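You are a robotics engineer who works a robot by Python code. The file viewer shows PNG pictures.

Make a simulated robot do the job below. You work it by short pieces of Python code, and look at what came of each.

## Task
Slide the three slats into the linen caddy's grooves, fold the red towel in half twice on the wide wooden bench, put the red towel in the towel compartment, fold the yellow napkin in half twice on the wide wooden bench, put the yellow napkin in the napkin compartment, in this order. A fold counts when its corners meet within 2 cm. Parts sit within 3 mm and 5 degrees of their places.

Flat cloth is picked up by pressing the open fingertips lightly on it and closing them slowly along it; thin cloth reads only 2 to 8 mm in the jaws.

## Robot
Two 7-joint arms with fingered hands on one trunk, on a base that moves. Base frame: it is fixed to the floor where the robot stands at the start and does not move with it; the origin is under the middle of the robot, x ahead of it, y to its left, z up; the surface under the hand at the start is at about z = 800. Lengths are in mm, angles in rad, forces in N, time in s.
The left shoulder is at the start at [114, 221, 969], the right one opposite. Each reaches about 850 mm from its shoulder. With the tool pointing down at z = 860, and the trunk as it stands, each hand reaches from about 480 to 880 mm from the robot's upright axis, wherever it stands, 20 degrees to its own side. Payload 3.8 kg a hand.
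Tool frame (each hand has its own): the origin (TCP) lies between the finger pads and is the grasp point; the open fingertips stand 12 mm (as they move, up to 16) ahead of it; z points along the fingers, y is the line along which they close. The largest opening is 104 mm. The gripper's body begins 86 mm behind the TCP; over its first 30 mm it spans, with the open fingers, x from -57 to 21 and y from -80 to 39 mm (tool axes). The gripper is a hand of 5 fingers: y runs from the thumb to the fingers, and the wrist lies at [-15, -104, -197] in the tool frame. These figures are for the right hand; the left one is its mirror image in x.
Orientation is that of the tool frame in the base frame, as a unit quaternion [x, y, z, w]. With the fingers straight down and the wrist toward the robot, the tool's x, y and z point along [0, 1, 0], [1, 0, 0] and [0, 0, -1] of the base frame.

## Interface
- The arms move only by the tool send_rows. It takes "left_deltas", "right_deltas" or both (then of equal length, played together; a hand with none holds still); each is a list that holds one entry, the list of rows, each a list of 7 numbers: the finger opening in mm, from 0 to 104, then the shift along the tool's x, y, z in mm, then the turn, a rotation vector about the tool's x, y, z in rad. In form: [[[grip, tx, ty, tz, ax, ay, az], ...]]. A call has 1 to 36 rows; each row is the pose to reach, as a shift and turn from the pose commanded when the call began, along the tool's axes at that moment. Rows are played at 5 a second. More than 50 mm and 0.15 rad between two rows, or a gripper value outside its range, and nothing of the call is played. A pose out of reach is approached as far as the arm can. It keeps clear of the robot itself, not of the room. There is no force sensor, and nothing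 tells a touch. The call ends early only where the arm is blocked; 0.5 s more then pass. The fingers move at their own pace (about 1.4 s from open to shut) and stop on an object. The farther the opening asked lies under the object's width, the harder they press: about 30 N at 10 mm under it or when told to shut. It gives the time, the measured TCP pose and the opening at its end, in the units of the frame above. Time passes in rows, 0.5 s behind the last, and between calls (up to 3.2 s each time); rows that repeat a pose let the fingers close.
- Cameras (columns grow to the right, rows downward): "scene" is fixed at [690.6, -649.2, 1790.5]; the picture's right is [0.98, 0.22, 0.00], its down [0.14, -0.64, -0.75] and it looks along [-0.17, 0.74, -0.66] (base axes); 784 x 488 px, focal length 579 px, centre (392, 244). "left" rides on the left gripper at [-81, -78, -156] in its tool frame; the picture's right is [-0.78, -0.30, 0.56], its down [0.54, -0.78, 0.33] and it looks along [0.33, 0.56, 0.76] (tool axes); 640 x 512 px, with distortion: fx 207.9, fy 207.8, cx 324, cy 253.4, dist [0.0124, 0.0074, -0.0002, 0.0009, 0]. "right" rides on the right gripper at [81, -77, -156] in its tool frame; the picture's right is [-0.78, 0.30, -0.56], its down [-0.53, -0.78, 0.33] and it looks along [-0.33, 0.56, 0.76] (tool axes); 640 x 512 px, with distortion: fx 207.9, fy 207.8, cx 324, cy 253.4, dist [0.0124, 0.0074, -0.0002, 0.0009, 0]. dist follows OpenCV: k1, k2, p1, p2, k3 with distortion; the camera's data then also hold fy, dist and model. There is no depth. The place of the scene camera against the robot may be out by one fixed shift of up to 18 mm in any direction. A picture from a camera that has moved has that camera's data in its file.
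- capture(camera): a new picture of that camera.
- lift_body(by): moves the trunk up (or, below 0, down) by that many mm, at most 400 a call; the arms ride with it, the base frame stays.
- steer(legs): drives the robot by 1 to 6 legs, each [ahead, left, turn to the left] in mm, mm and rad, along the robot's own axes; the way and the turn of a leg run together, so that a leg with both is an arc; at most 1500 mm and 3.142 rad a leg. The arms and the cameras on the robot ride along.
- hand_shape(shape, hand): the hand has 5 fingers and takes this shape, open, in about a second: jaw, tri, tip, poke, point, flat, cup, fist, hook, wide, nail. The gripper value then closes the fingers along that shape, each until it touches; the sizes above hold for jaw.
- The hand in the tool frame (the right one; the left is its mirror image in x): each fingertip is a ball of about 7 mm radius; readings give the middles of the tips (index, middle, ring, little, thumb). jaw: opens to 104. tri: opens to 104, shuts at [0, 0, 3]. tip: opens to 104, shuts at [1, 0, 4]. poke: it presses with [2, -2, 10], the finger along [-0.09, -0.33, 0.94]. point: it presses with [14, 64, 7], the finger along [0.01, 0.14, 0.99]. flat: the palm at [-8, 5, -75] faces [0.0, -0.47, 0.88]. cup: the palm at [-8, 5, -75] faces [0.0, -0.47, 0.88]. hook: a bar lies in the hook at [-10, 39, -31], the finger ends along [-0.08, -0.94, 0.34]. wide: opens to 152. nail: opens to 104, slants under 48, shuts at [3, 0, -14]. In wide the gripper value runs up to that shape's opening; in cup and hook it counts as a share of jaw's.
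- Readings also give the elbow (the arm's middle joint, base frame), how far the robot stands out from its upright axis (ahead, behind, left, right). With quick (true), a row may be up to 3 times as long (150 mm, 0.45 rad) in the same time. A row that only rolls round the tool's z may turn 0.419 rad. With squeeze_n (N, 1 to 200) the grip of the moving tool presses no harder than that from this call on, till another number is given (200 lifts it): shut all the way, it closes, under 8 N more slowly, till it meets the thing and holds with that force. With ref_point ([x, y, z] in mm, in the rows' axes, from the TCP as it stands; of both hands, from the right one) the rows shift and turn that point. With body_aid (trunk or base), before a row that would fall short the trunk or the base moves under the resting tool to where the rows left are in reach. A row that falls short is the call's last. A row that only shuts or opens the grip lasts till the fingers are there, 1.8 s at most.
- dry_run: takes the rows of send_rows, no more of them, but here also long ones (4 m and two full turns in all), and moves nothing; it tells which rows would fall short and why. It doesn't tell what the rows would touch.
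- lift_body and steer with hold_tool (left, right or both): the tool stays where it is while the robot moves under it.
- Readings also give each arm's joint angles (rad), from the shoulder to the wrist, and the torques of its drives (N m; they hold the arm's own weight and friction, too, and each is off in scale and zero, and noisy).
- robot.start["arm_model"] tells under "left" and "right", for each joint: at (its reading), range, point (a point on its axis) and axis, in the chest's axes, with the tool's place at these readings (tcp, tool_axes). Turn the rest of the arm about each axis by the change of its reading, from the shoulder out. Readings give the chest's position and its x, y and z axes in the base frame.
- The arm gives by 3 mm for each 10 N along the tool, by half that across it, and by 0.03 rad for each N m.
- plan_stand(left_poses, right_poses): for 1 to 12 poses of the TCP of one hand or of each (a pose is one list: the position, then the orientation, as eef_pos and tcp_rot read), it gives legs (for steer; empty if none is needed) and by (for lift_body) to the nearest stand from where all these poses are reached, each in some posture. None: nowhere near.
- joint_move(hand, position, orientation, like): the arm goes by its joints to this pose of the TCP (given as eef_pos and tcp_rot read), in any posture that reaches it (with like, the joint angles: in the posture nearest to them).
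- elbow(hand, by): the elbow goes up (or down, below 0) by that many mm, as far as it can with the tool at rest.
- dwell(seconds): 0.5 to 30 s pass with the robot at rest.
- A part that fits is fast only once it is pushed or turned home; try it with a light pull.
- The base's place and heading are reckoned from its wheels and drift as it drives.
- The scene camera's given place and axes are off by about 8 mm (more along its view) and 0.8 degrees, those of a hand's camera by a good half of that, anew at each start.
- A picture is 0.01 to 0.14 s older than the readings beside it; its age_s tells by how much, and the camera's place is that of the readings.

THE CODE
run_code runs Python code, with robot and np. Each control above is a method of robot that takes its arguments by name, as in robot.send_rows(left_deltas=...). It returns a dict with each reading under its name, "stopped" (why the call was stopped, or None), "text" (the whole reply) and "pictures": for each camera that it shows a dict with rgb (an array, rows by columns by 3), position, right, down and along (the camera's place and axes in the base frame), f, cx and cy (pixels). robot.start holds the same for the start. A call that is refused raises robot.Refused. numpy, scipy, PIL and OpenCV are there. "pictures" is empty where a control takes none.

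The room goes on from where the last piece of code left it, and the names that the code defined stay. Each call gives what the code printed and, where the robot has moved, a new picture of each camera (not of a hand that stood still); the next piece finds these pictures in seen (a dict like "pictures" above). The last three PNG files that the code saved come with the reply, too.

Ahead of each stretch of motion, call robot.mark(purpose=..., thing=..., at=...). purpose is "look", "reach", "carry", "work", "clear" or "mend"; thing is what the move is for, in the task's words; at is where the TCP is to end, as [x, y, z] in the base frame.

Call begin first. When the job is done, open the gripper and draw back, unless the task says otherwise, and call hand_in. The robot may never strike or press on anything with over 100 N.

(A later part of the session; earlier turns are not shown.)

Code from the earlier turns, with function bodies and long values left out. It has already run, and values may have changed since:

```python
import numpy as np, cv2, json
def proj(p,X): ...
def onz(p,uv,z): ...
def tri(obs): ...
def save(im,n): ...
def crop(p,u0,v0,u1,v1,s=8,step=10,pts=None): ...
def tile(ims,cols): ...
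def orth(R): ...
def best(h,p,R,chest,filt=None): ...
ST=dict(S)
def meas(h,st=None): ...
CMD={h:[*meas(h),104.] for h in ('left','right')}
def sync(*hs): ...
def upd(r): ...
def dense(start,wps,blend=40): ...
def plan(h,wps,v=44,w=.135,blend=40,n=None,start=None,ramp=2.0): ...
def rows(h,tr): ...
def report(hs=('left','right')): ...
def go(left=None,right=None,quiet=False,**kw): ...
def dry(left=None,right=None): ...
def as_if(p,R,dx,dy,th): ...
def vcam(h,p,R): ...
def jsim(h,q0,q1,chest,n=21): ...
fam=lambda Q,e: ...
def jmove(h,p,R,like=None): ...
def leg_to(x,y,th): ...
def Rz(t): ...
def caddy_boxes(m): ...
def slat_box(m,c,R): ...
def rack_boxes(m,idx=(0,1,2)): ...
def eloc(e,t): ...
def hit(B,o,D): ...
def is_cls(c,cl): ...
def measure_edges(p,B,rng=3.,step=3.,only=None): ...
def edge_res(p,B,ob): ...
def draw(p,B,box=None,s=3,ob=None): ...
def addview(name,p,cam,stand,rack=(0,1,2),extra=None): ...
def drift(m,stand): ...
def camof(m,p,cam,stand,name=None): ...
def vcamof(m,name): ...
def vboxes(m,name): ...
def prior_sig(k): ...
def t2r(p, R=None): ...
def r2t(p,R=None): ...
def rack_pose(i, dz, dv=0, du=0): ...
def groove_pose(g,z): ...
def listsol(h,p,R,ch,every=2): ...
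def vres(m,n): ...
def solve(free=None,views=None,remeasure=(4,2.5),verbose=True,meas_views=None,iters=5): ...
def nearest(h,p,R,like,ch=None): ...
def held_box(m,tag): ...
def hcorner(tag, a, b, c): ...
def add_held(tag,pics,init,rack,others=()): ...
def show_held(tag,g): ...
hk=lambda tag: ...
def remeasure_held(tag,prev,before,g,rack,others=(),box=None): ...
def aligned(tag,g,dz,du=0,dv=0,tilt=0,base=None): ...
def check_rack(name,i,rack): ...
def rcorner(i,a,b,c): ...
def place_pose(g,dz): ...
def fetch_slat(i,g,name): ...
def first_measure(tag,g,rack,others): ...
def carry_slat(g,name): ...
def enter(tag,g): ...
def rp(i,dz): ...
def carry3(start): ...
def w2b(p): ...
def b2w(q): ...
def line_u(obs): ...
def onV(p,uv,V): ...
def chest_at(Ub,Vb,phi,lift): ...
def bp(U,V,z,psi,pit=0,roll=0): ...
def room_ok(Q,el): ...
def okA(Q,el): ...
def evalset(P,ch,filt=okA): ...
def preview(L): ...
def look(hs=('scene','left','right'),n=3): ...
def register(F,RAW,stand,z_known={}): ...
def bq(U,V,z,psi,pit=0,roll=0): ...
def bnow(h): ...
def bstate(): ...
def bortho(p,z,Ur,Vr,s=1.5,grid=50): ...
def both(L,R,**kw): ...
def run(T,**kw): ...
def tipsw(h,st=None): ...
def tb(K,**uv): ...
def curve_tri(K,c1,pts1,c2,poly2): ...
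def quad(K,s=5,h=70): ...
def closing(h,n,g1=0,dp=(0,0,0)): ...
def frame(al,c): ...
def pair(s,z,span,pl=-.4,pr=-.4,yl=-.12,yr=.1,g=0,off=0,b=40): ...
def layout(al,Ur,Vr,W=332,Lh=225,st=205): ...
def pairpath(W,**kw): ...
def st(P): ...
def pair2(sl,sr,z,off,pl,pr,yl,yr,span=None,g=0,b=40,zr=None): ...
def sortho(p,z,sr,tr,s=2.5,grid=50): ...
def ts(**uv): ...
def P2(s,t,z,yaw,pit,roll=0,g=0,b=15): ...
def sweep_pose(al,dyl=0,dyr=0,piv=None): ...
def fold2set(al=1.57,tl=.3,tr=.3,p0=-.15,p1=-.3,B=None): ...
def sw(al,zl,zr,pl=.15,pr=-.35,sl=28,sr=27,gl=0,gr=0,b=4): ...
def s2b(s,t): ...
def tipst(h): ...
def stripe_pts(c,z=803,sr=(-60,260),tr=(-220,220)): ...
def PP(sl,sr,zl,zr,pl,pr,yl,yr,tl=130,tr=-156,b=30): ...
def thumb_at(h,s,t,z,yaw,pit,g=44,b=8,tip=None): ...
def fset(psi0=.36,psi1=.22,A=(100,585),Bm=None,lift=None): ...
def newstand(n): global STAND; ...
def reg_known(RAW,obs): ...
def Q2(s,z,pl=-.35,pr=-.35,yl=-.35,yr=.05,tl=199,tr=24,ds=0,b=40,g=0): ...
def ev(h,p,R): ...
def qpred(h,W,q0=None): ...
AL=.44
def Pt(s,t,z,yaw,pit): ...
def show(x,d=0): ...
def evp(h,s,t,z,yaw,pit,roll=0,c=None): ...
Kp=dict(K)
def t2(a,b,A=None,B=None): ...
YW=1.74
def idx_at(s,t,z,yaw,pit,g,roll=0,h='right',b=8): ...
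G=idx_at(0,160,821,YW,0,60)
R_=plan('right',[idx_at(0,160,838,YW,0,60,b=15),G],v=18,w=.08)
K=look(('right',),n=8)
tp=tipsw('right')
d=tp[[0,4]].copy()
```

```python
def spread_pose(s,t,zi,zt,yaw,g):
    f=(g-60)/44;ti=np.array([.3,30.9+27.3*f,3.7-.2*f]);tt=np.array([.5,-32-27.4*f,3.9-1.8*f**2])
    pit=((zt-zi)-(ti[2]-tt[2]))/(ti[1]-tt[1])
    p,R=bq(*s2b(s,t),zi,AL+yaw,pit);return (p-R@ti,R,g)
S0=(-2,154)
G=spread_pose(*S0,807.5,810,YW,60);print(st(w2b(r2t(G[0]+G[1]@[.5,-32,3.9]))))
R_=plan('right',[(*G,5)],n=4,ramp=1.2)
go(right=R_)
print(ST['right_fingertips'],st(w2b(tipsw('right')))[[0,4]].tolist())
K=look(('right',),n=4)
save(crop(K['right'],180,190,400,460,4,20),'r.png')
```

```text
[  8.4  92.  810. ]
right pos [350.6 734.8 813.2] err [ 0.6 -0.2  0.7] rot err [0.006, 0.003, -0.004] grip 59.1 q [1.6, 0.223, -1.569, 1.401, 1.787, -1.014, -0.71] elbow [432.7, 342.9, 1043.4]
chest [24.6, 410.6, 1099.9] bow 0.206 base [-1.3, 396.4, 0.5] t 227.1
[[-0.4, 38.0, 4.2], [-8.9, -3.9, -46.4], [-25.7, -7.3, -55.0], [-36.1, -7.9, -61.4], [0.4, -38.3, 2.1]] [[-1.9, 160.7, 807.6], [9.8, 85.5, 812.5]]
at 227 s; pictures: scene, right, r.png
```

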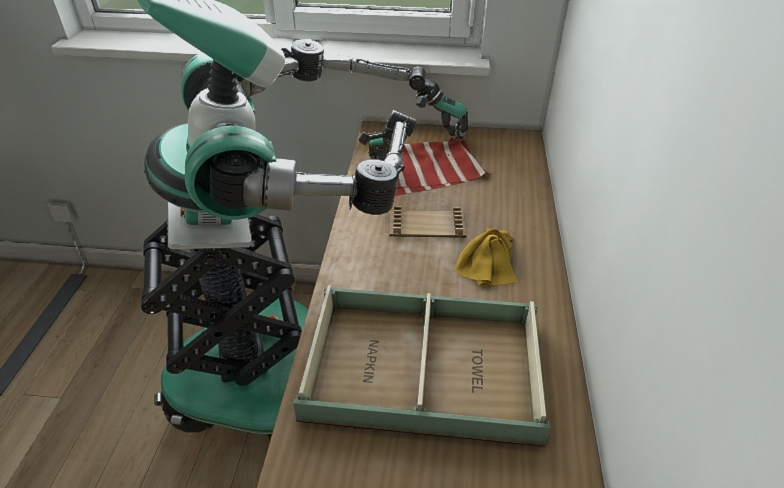

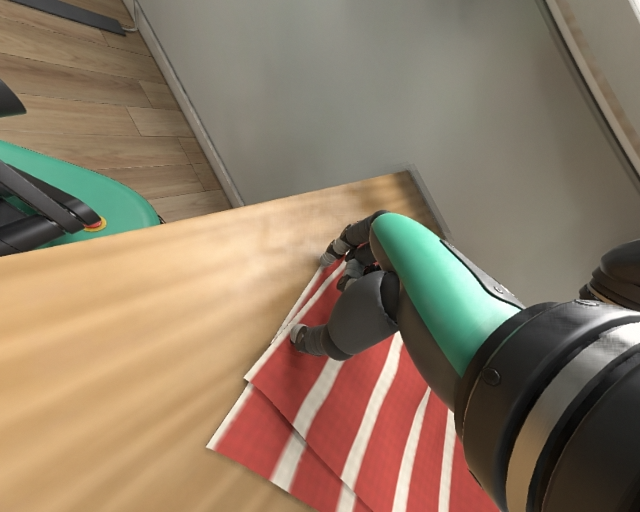

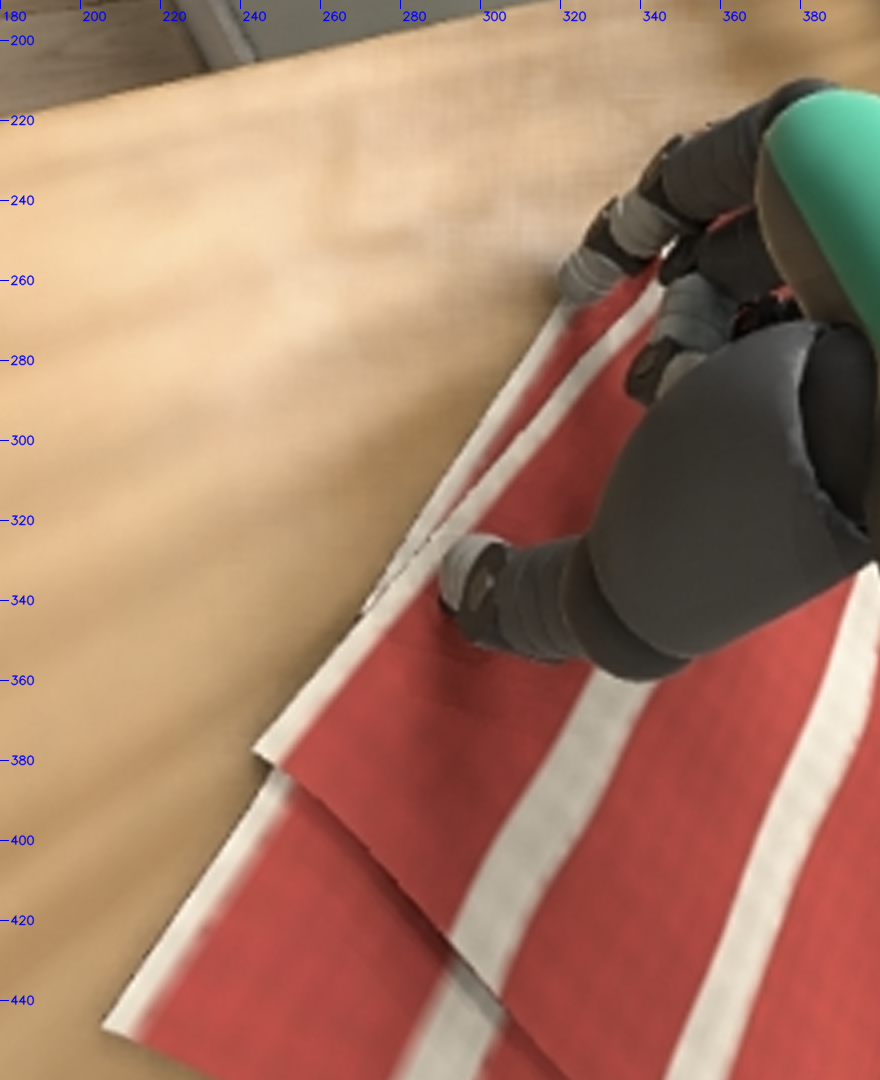

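```python
def spread_pose(s,t,zi,zt,yaw,g):
    f=(g-60)/44;ti=np.array([-.2,38+21*f,4.2-.6*f]);tt=np.array([.5,-38.3-21.4*f,2.1])
    pit=((zt-zi)-(ti[2]-tt[2]))/(ti[1]-tt[1])
    p,R=bq(*s2b(s,t),zi,AL+yaw,pit);return (p-R@ti,R,g)
S0=(0,161)
go(right=[spread_pose(0.5,161,807.5,811.5,YW,60),spread_pose(*S0,805,809.5,YW,60),spread_pose(*S0,805,809.5,YW,60)])
print(ST['right_fingertips'],st(w2b(tipsw('right')))[[0,4]].tolist(),ST['right_joint torques'])
go(right=[spread_pose(*S0,805,809.5,YW,g) for g in (64,68,72,76,80)])
print(ST['right_fingertips'],st(w2b(tipsw('right')))[[0,4]].tolist(),ST['right_joint torques'])
K=look(('right',),n=4)
save(crop(K['right'],180,190,400,470,4,20),'r.png')
save(sortho(K['right'],803,(-40,110),(-20,260),4,grid=20),'o.png')
```

```text
right pos [352.1 737.2 813.5] err [-0.3  1.   3.1] rot err [0.007, 0.002, -0.002] grip 60.0 q [1.592, 0.222, -1.562, 1.389, 1.791, -1.009, -0.728] elbow [432.7, 345.1, 1037.4]
chest [24.2, 410.4, 1100.0] bow 0.206 base [-1.3, 396.4, 0.5] t 227.8
[[-0.4, 38.0, 4.2], [-8.9, -3.9, -46.4], [-25.7, -7.3, -55.0], [-36.1, -7.9, -61.4], [-0.5, -39.4, 2.4]] [[0.5, 162.1, 808.4], [13.4, 85.8, 812.1]] [13.04, 0.11, 6.23, 1.18, -0.03, 0.25, 0.08]
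right pos [360.2 730.6 812.3] err [1.6 1.6 2. ] rot err [0.007, -0.002, -0.007] grip 81.8 q [1.587, 0.253, -1.555, 1.407, 1.792, -1.012, -0.74] elbow [437.3, 334.1, 1038.5]
chest [24.4, 410.4, 1099.9] bow 0.206 base [-1.3, 396.4, 0.5] t 229.3
[[0.1, 50.8, 3.0], [-8.9, -3.9, -46.4], [-25.7, -7.3, -55.0], [-36.1, -7.9, -61.4], [-0.4, -47.6, 3.0]] [[1.7, 164.8, 808.1], [18.1, 67.8, 810.4]] [13.44, -0.82, 5.92, 1.56, 0.16, 0.1, 0.18]
at 229 s; pictures: scene, right, r.png, o.png
```

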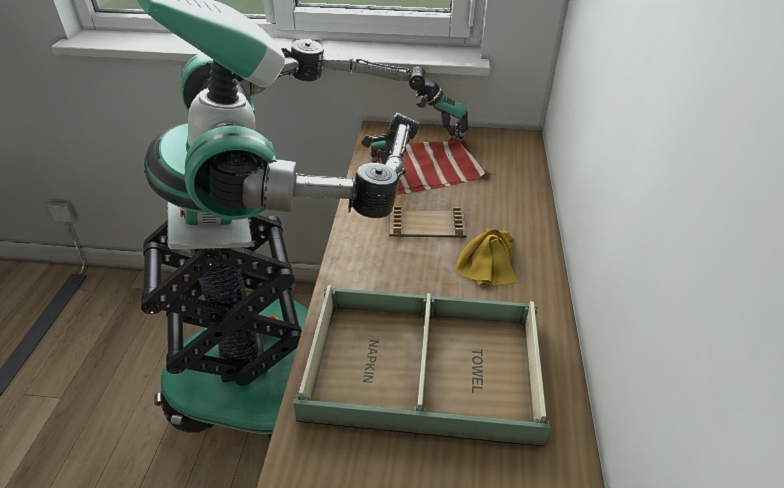

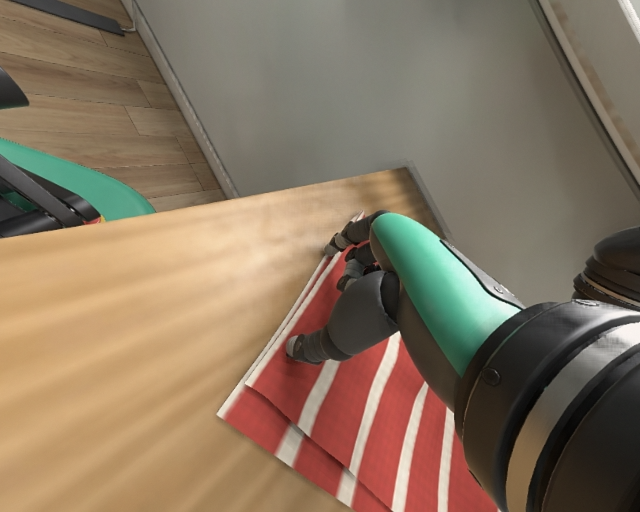

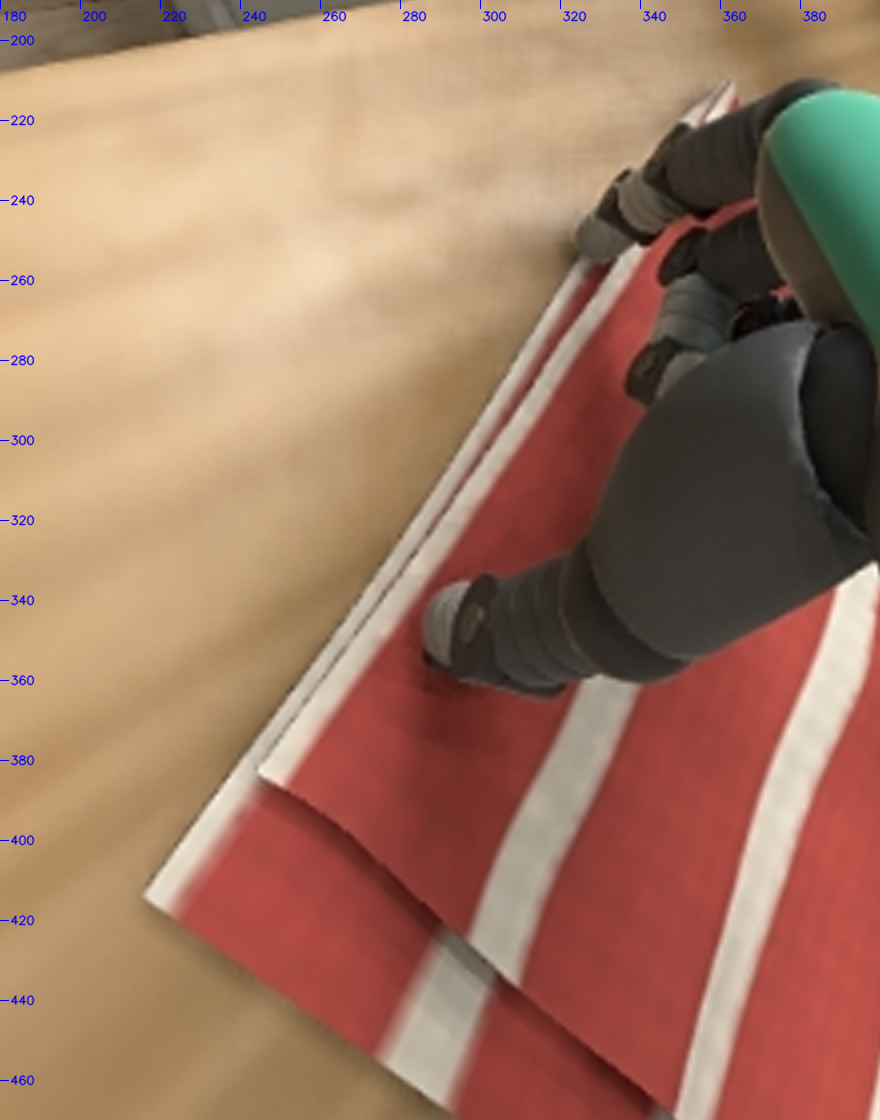

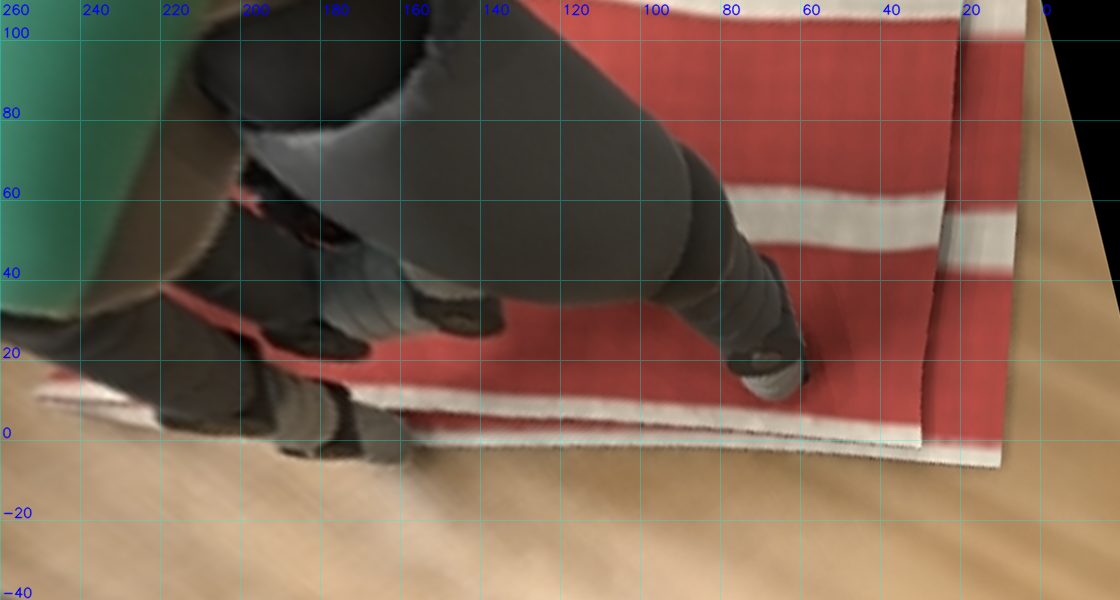

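```python
go(right=[spread_pose(*S0,805,809.5,YW-.065*(i+1)/5,g) for i,g in enumerate((84,88,92,96,100))])
print(ST['right_fingertips'],st(w2b(tipsw('right')))[[0,4]].tolist(),ST['right_joint torques'])
K=look(('right',),n=4)
save(crop(K['right'],180,190,400,470,4,20),'r.png')
save(sortho(K['right'],803,(-40,110),(-20,260),4,grid=20),'o.png')
```

```text
right pos [363.1 721.  810.7] err [1.1 1.6 0.6] rot err [0.009, 0.001, -0.001] grip 96.8 q [1.585, 0.302, -1.564, 1.471, 1.759, -0.976, -0.661] elbow [439.4, 320.4, 1040.4]
chest [24.3, 410.7, 1099.9] bow 0.206 base [-1.3, 396.4, 0.5] t 230.7
[[0.2, 57.4, 2.3], [-8.9, -3.9, -46.4], [-25.7, -7.3, -55.0], [-36.1, -7.9, -61.4], [0.0, -58.5, 2.5]] [[1.4, 162.1, 807.3], [13.5, 46.9, 809.3]] [13.13, 0.06, 6.12, 1.42, 0.11, -0.14, 0.18]
at 231 s; pictures: scene, right, r.png, o.png
```

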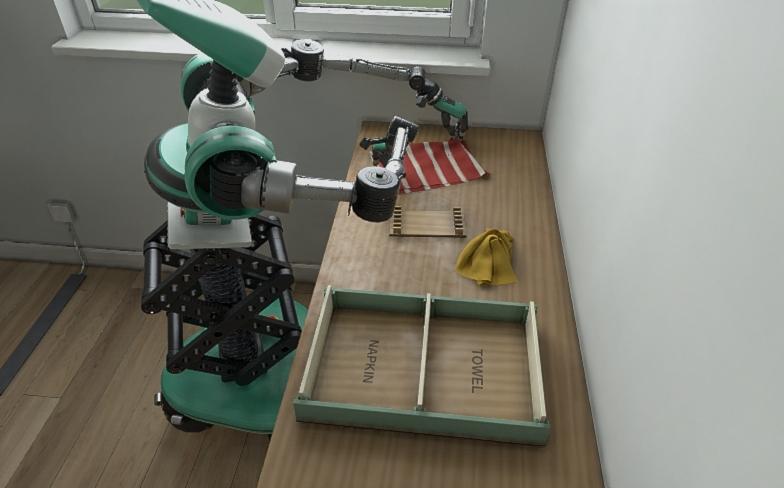

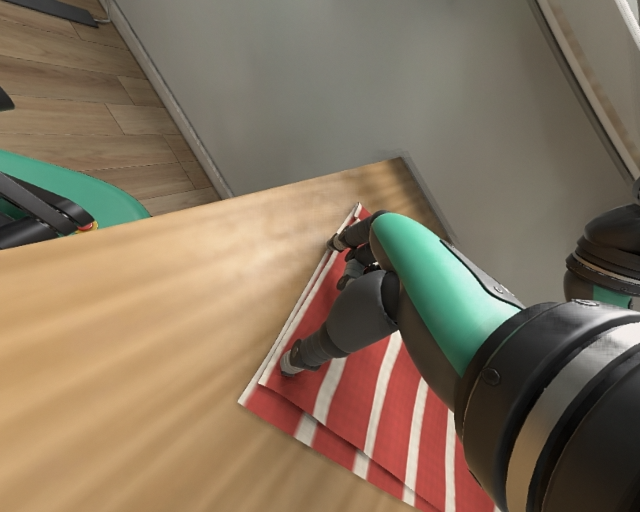

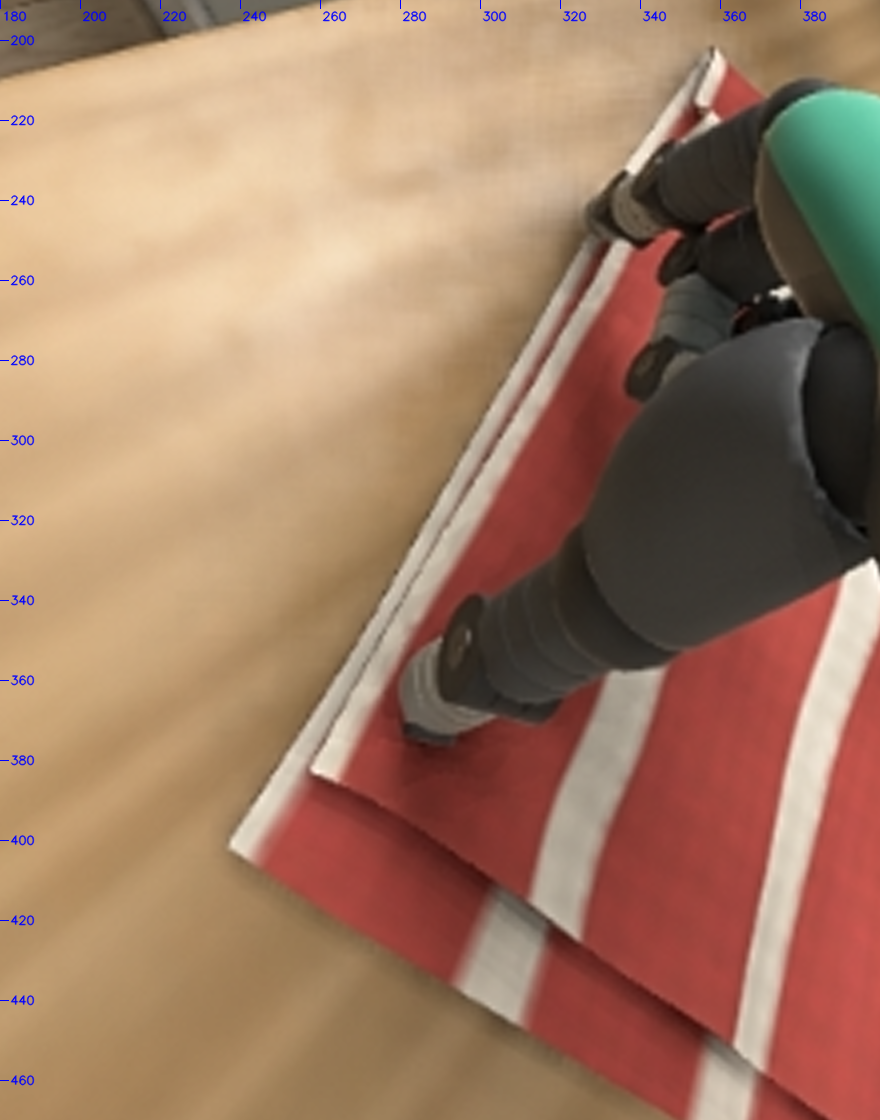

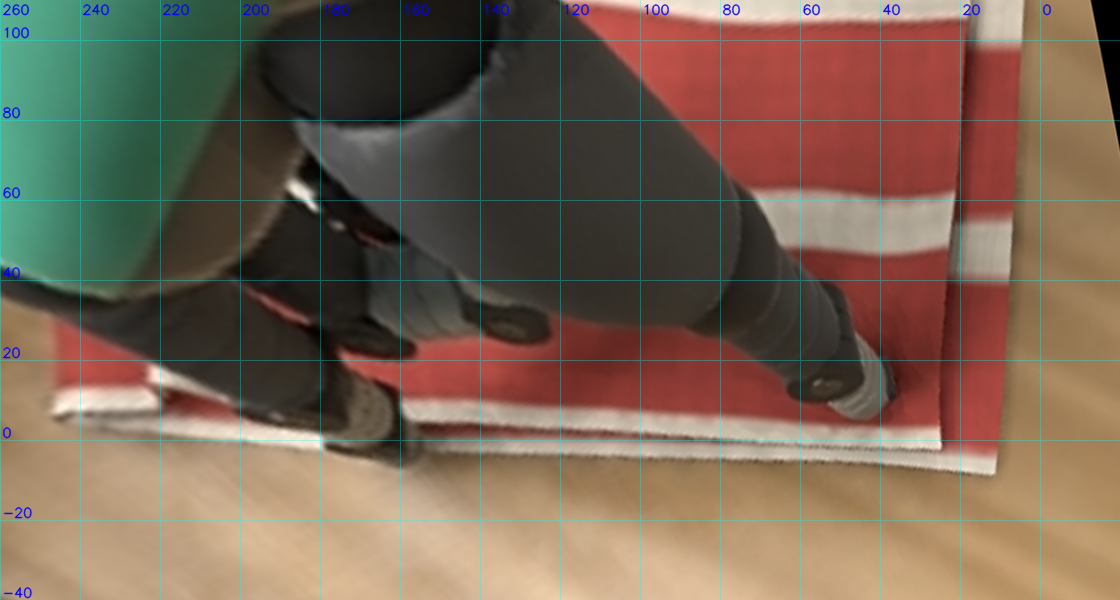

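```python
Y2=YW-.04
R_=[spread_pose(*S0,805.5,814,YW-.065,100),spread_pose(*S0,805.5,818,Y2,92),spread_pose(*S0,805.5,818,Y2,82),spread_pose(*S0,805.5,818,Y2,72),spread_pose(*S0,805.5,817,Y2,68),spread_pose(*S0,805,813,Y2,68),spread_pose(*S0,804,807,Y2,68)]
go(right=R_)
print(ST['right_fingertips'],st(w2b(tipsw('right')))[[0,4]].tolist(),ST['right_joint torques'])
K=look(('right',),n=4)
save(crop(K['right'],180,190,400,470,4,20),'r.png')
save(sortho(K['right'],803,(-40,110),(-20,260),4,grid=20),'o.png')
```

```text
right pos [354.2 732.9 812.7] err [0.5 0.7 4.1] rot err [0.003, -0.003, -0.003] grip 66.6 q [1.583, 0.255, -1.566, 1.424, 1.775, -0.976, -0.688] elbow [433.2, 335.5, 1041.0]
chest [23.2, 409.0, 1101.9] bow 0.203 base [-1.3, 396.4, 0.5] t 232.6
[[0.0, 39.8, 4.2], [-8.9, -3.9, -46.4], [-25.7, -7.3, -55.0], [-36.1, -7.9, -61.4], [0.3, -40.1, 2.4]] [[1.0, 159.3, 808.0], [10.8, 80.0, 810.8]] [12.69, -0.13, 4.62, 0.42, -0.34, -0.19, 0.1]
at 233 s; pictures: scene, right, r.png, o.png
```

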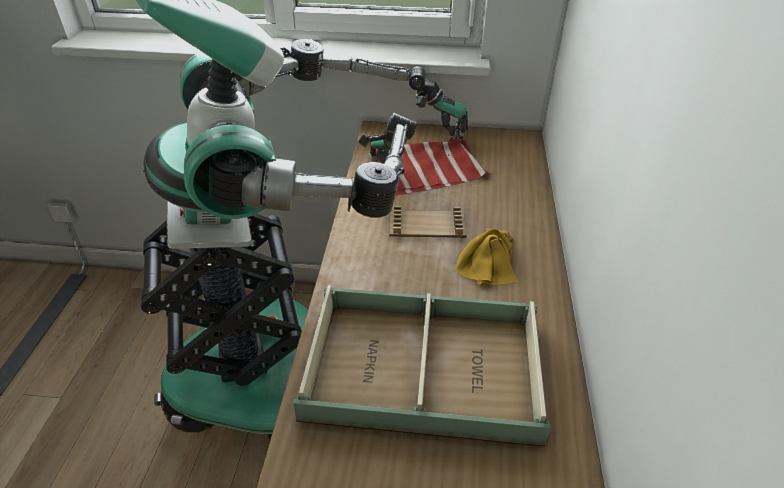

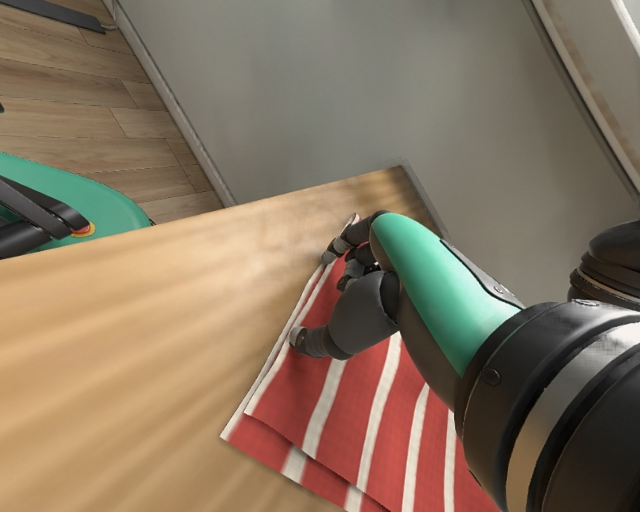

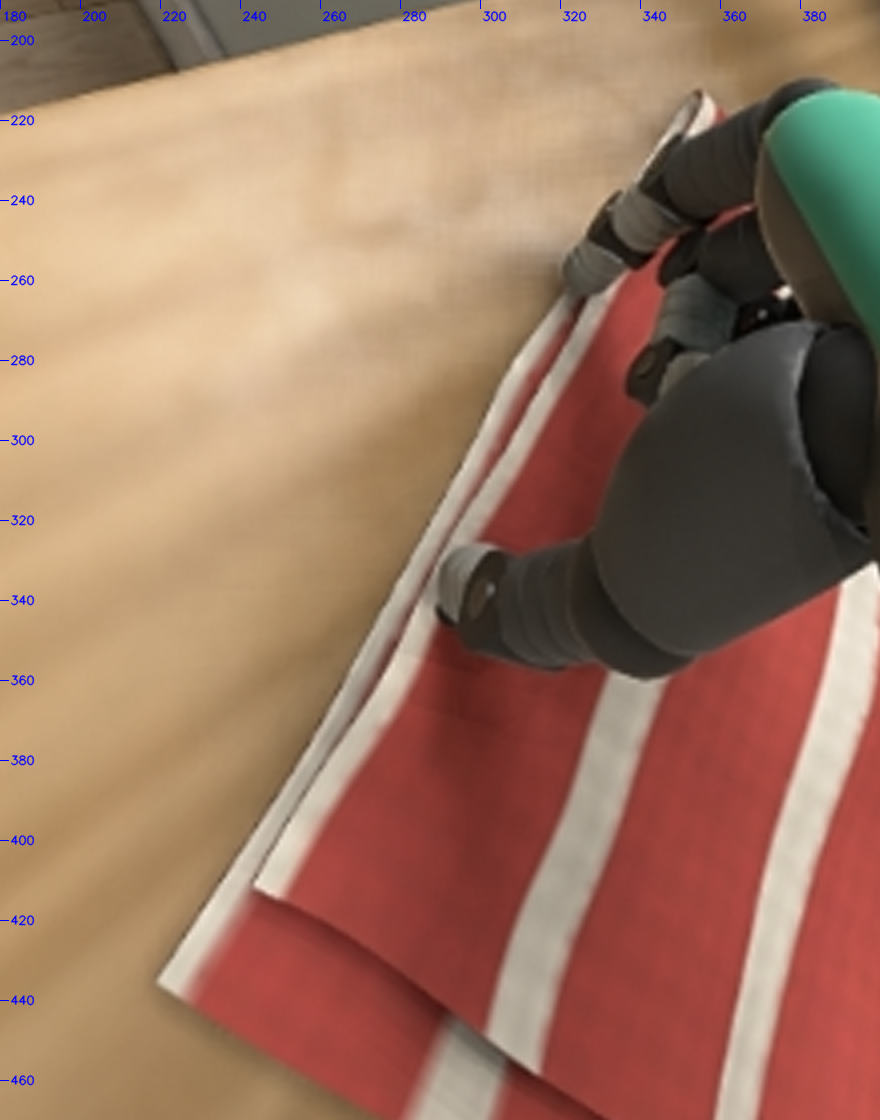

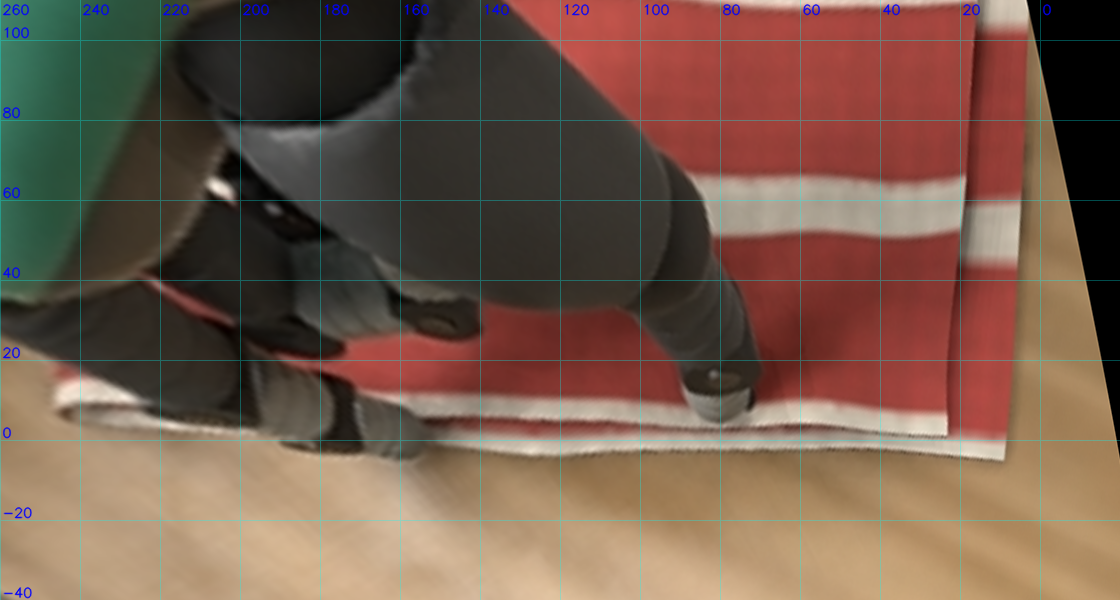

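```python
go(right=[spread_pose(*S0,804,807,Y2-.045*(i+1)/5,g) for i,g in enumerate((72,76,80,84,88))])
print(ST['right_fingertips'],st(w2b(tipsw('right')))[[0,4]].tolist(),ST['right_joint torques'])
K=look(('right',),n=4)
save(crop(K['right'],180,190,400,470,4,20),'r.png')
save(sortho(K['right'],803,(-40,110),(-20,260),4,grid=20),'o.png')
```

```text
right pos [358.8 725.6 811.4] err [1.1 2.3 2.9] rot err [0.007, -0.004, -0.0] grip 94.6 q [1.581, 0.297, -1.573, 1.475, 1.747, -0.949, -0.634] elbow [440.0, 321.2, 1038.2]
chest [23.6, 408.8, 1101.9] bow 0.203 base [-1.3, 396.4, 0.5] t 234.2
[[-0.7, 57.3, 2.6], [-8.9, -3.9, -46.4], [-25.7, -7.3, -55.0], [-36.1, -7.9, -61.4], [-0.4, -56.8, 0.7]] [[2.1, 168.4, 808.3], [11.3, 54.7, 811.2]] [12.74, -0.2, 5.89, 1.51, 0.07, 0.19, 0.11]
at 234 s; pictures: scene, right, r.png, o.png
```

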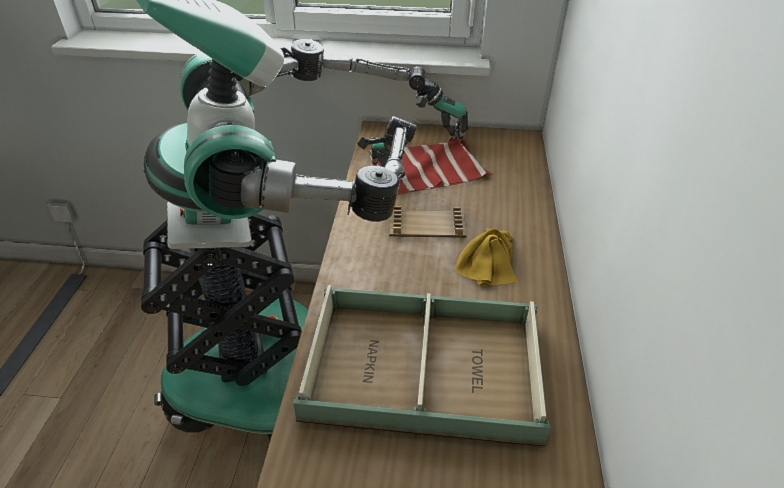

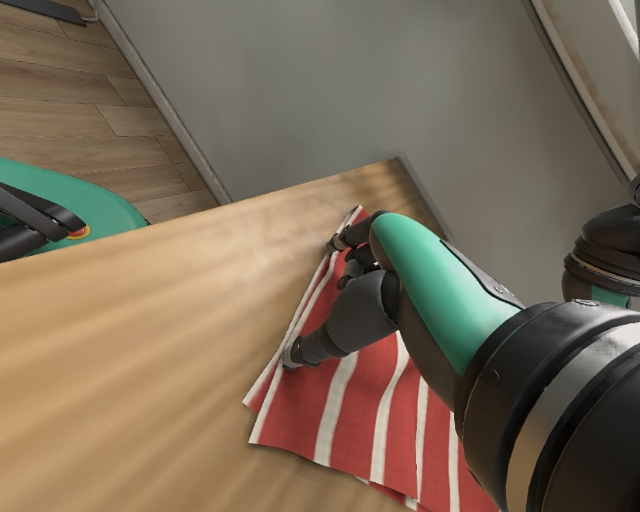

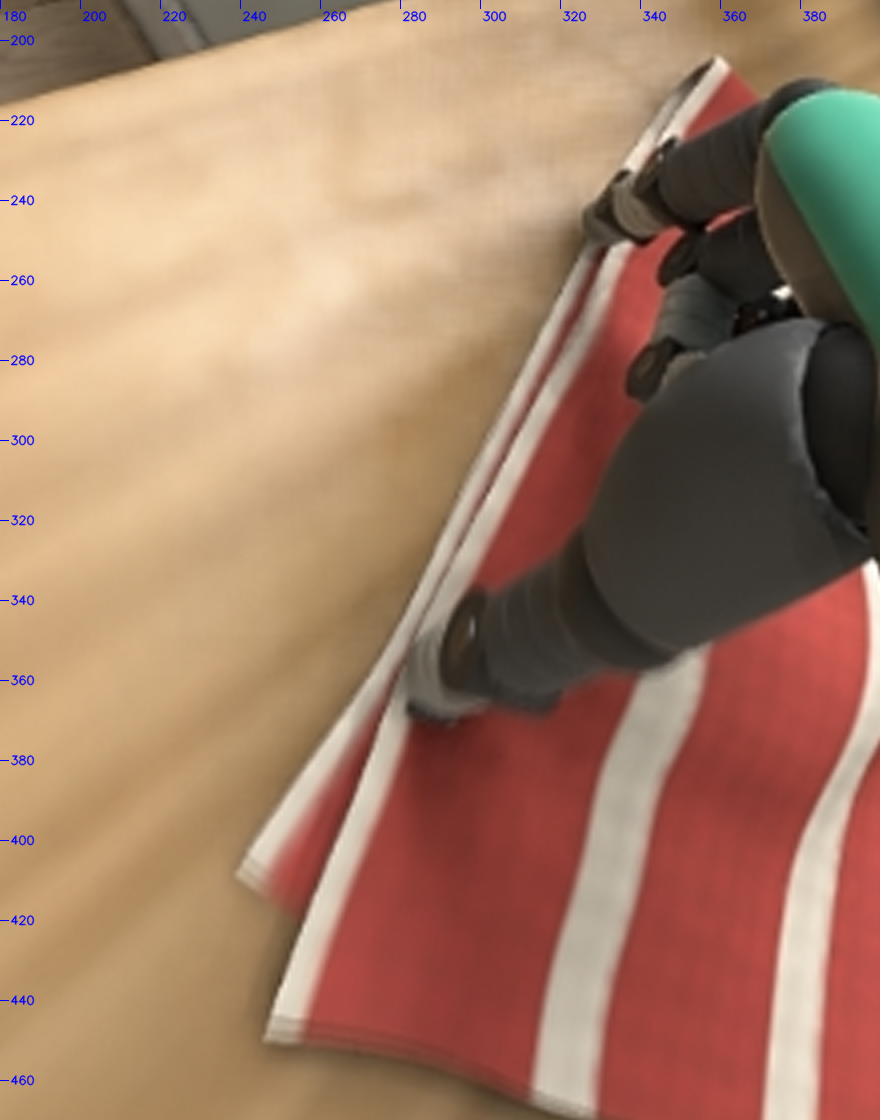

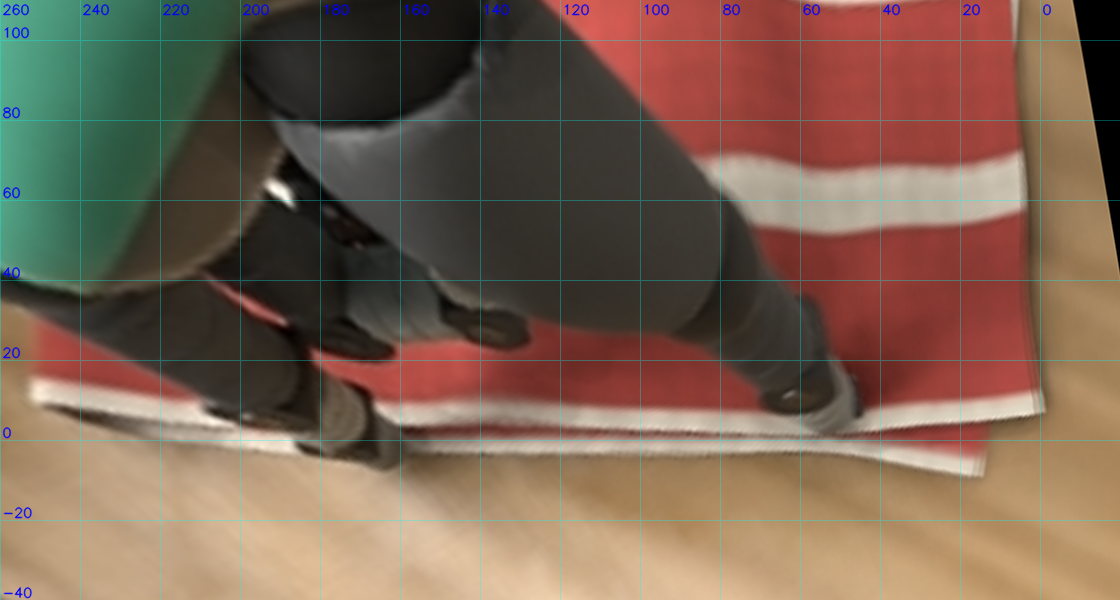

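```python
K=look(n=6)
print(K['right'].keys())
save(sortho(K['right'],803,(-40,200),(-30,270),4,grid=20),'o.png')
save(crop(K['scene'],370,130,500,205,10,10),'s.png')
```

```text
dict_keys(['position', 'right', 'down', 'along', 'f', 'cx', 'cy', 'fy', 'dist', 'model', 'age_s', 'rgb'])
at 235 s; pictures: o.png, s.png
```

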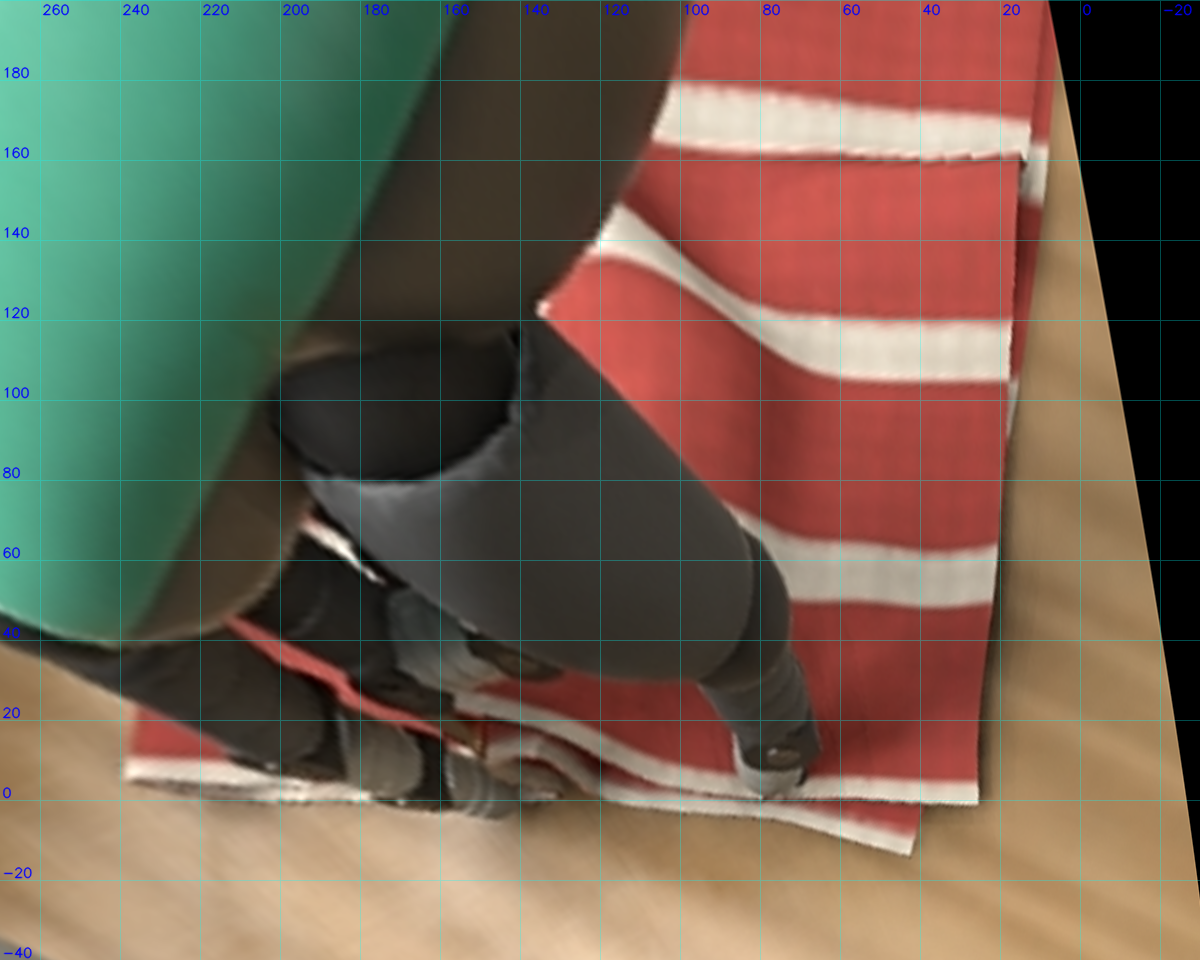

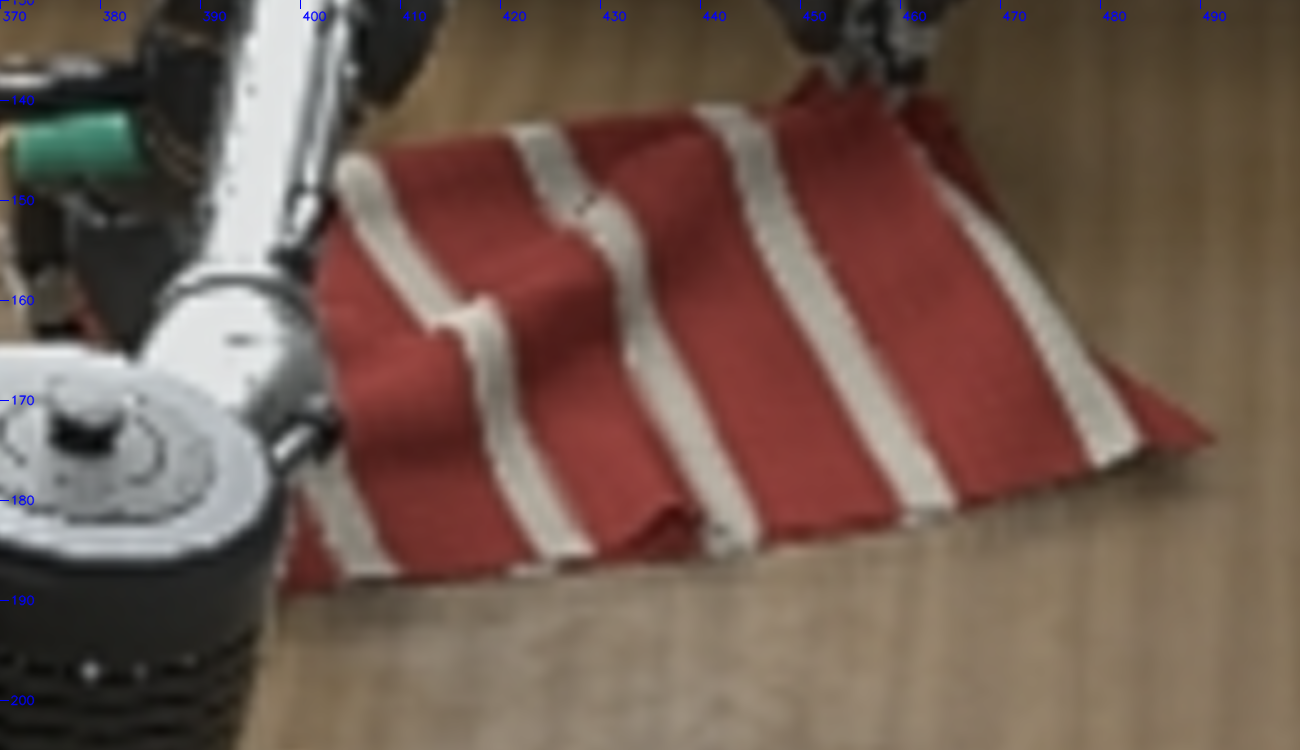

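```python
r=robot.capture(camera='right');print([k for k in r]);print(r['text'][:1500])
```

```text
['stopped', 'text', 'taken', 'pictures']
taken
at 235 s; pictures: none, as the robot has not moved
```

```python
print(CMD['right'][2])
r=upd(robot.dwell(seconds=0.5))
print(ST['right_grip_width'],ST['right_fingertips'],st(w2b(tipsw('right')))[[0,4]].tolist());report()
K=look(('right',),n=2)
save(sortho(K['right'],803,(-40,200),(-30,270),4,grid=20),'o.png')
```

```text
88
55.2 [[0.1, 36.0, 4.0], [-9.7, -4.5, -51.4], [-24.6, -6.4, -59.0], [-36.6, -7.6, -64.7], [-0.5, -33.7, 3.2]] [[2.4, 147.7, 807.6], [8.6, 78.3, 809.3]]
left pos [545.5 943.6 831. ] err [1.9 1.4 1. ] rot err [0.002, 0.002, -0.002] grip 0.3 q [1.691, 0.625, -1.686, 0.997, 1.649, -0.634, -0.072] elbow [104.9, 872.5, 1069.1]
right pos [357.8 725.7 812.1] err [0.1 2.4 3.6] rot err [0.004, -0.007, -0.004] grip 55.2 q [1.587, 0.295, -1.574, 1.478, 1.745, -0.953, -0.625] elbow [438.0, 323.5, 1041.5]
chest [23.2, 408.9, 1101.9] bow 0.203 base [-1.3, 396.4, 0.5] t 235.9
at 236 s; pictures: scene, right, o.png
```

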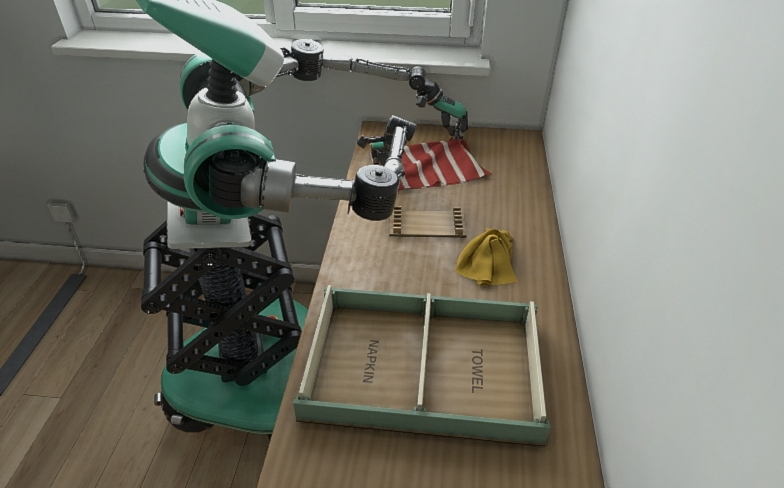

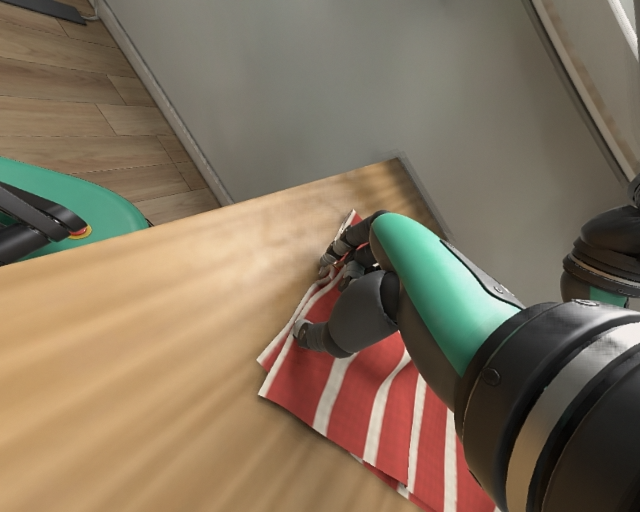

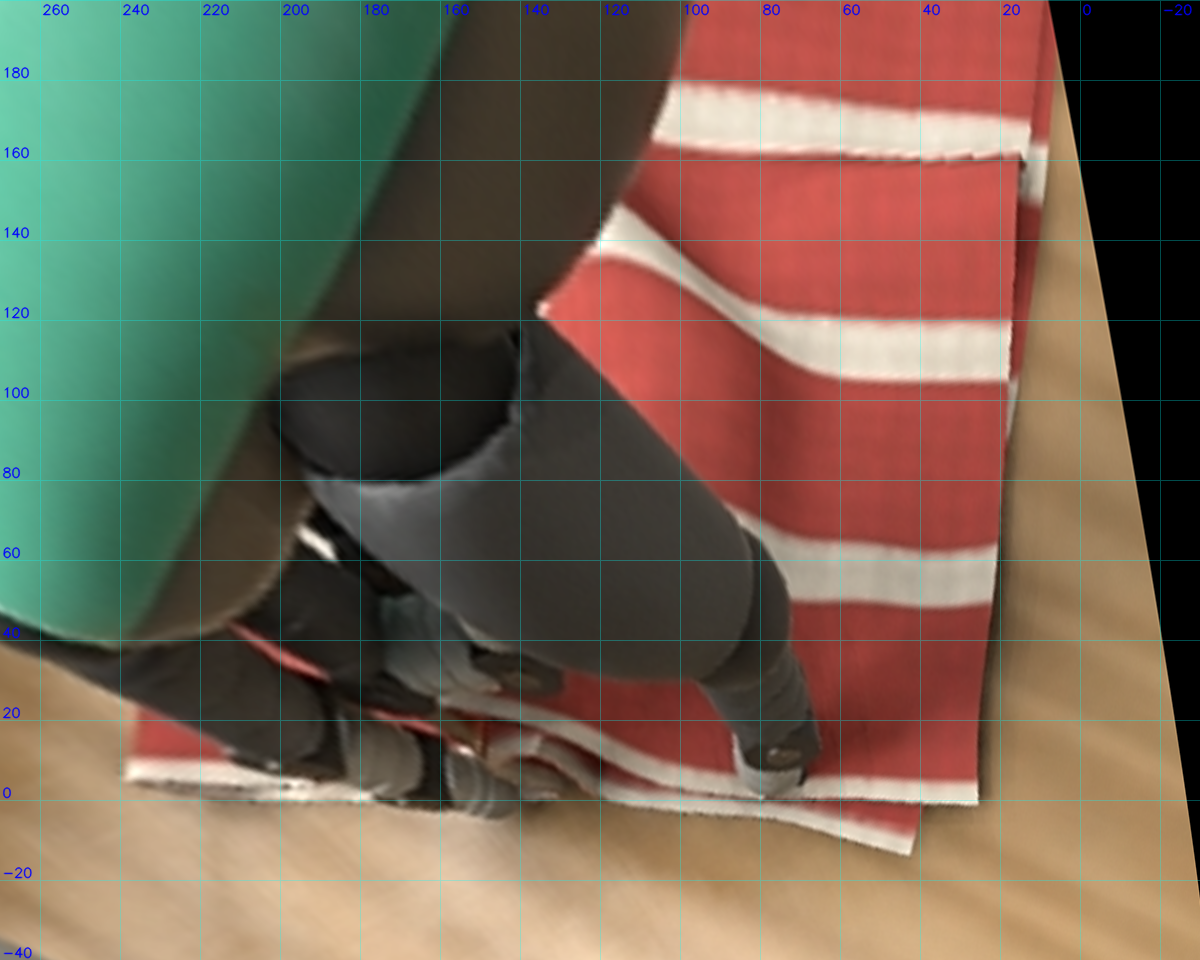

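```python
def sp_tcp(dz,g):
    p,R,_=CMD['right'];return (p+[0,0,dz],R,g)
R_=[sp_tcp(2.5,62),sp_tcp(2.5,69),sp_tcp(2.5,76),sp_tcp(2.5,82),sp_tcp(3,87),sp_tcp(3,87),sp_tcp(10,87),sp_tcp(22,90),sp_tcp(30,94)]
go(right=R_)
print(ST['right_fingertips'],st(w2b(tipsw('right')))[[0,4]].tolist())
K=look(n=4)
save(sortho(K['right'],803,(-40,200),(-30,270),4,grid=20),'o.png')
save(crop(K['scene'],370,130,500,205,10,10),'s.png')
```

```text
right pos [359.9 723.7 837.6] err [ 2.2  0.4 -0.9] rot err [0.004, -0.005, -0.004] grip 92.2 q [1.642, 0.309, -1.562, 1.504, 1.78, -0.981, -0.6] elbow [442.5, 319.0, 1054.0]
chest [24.7, 410.4, 1100.0] bow 0.207 base [-1.3, 396.4, 0.5] t 238.8
[[0.0, 52.9, 4.1], [-8.5, -4.2, -48.4], [-25.6, -6.8, -56.1], [-36.2, -7.6, -62.4], [-0.3, -53.8, 2.7]] [[1.9, 161.7, 832.8], [10.8, 55.4, 835.6]]
at 239 s; pictures: scene, right, o.png, s.png
```

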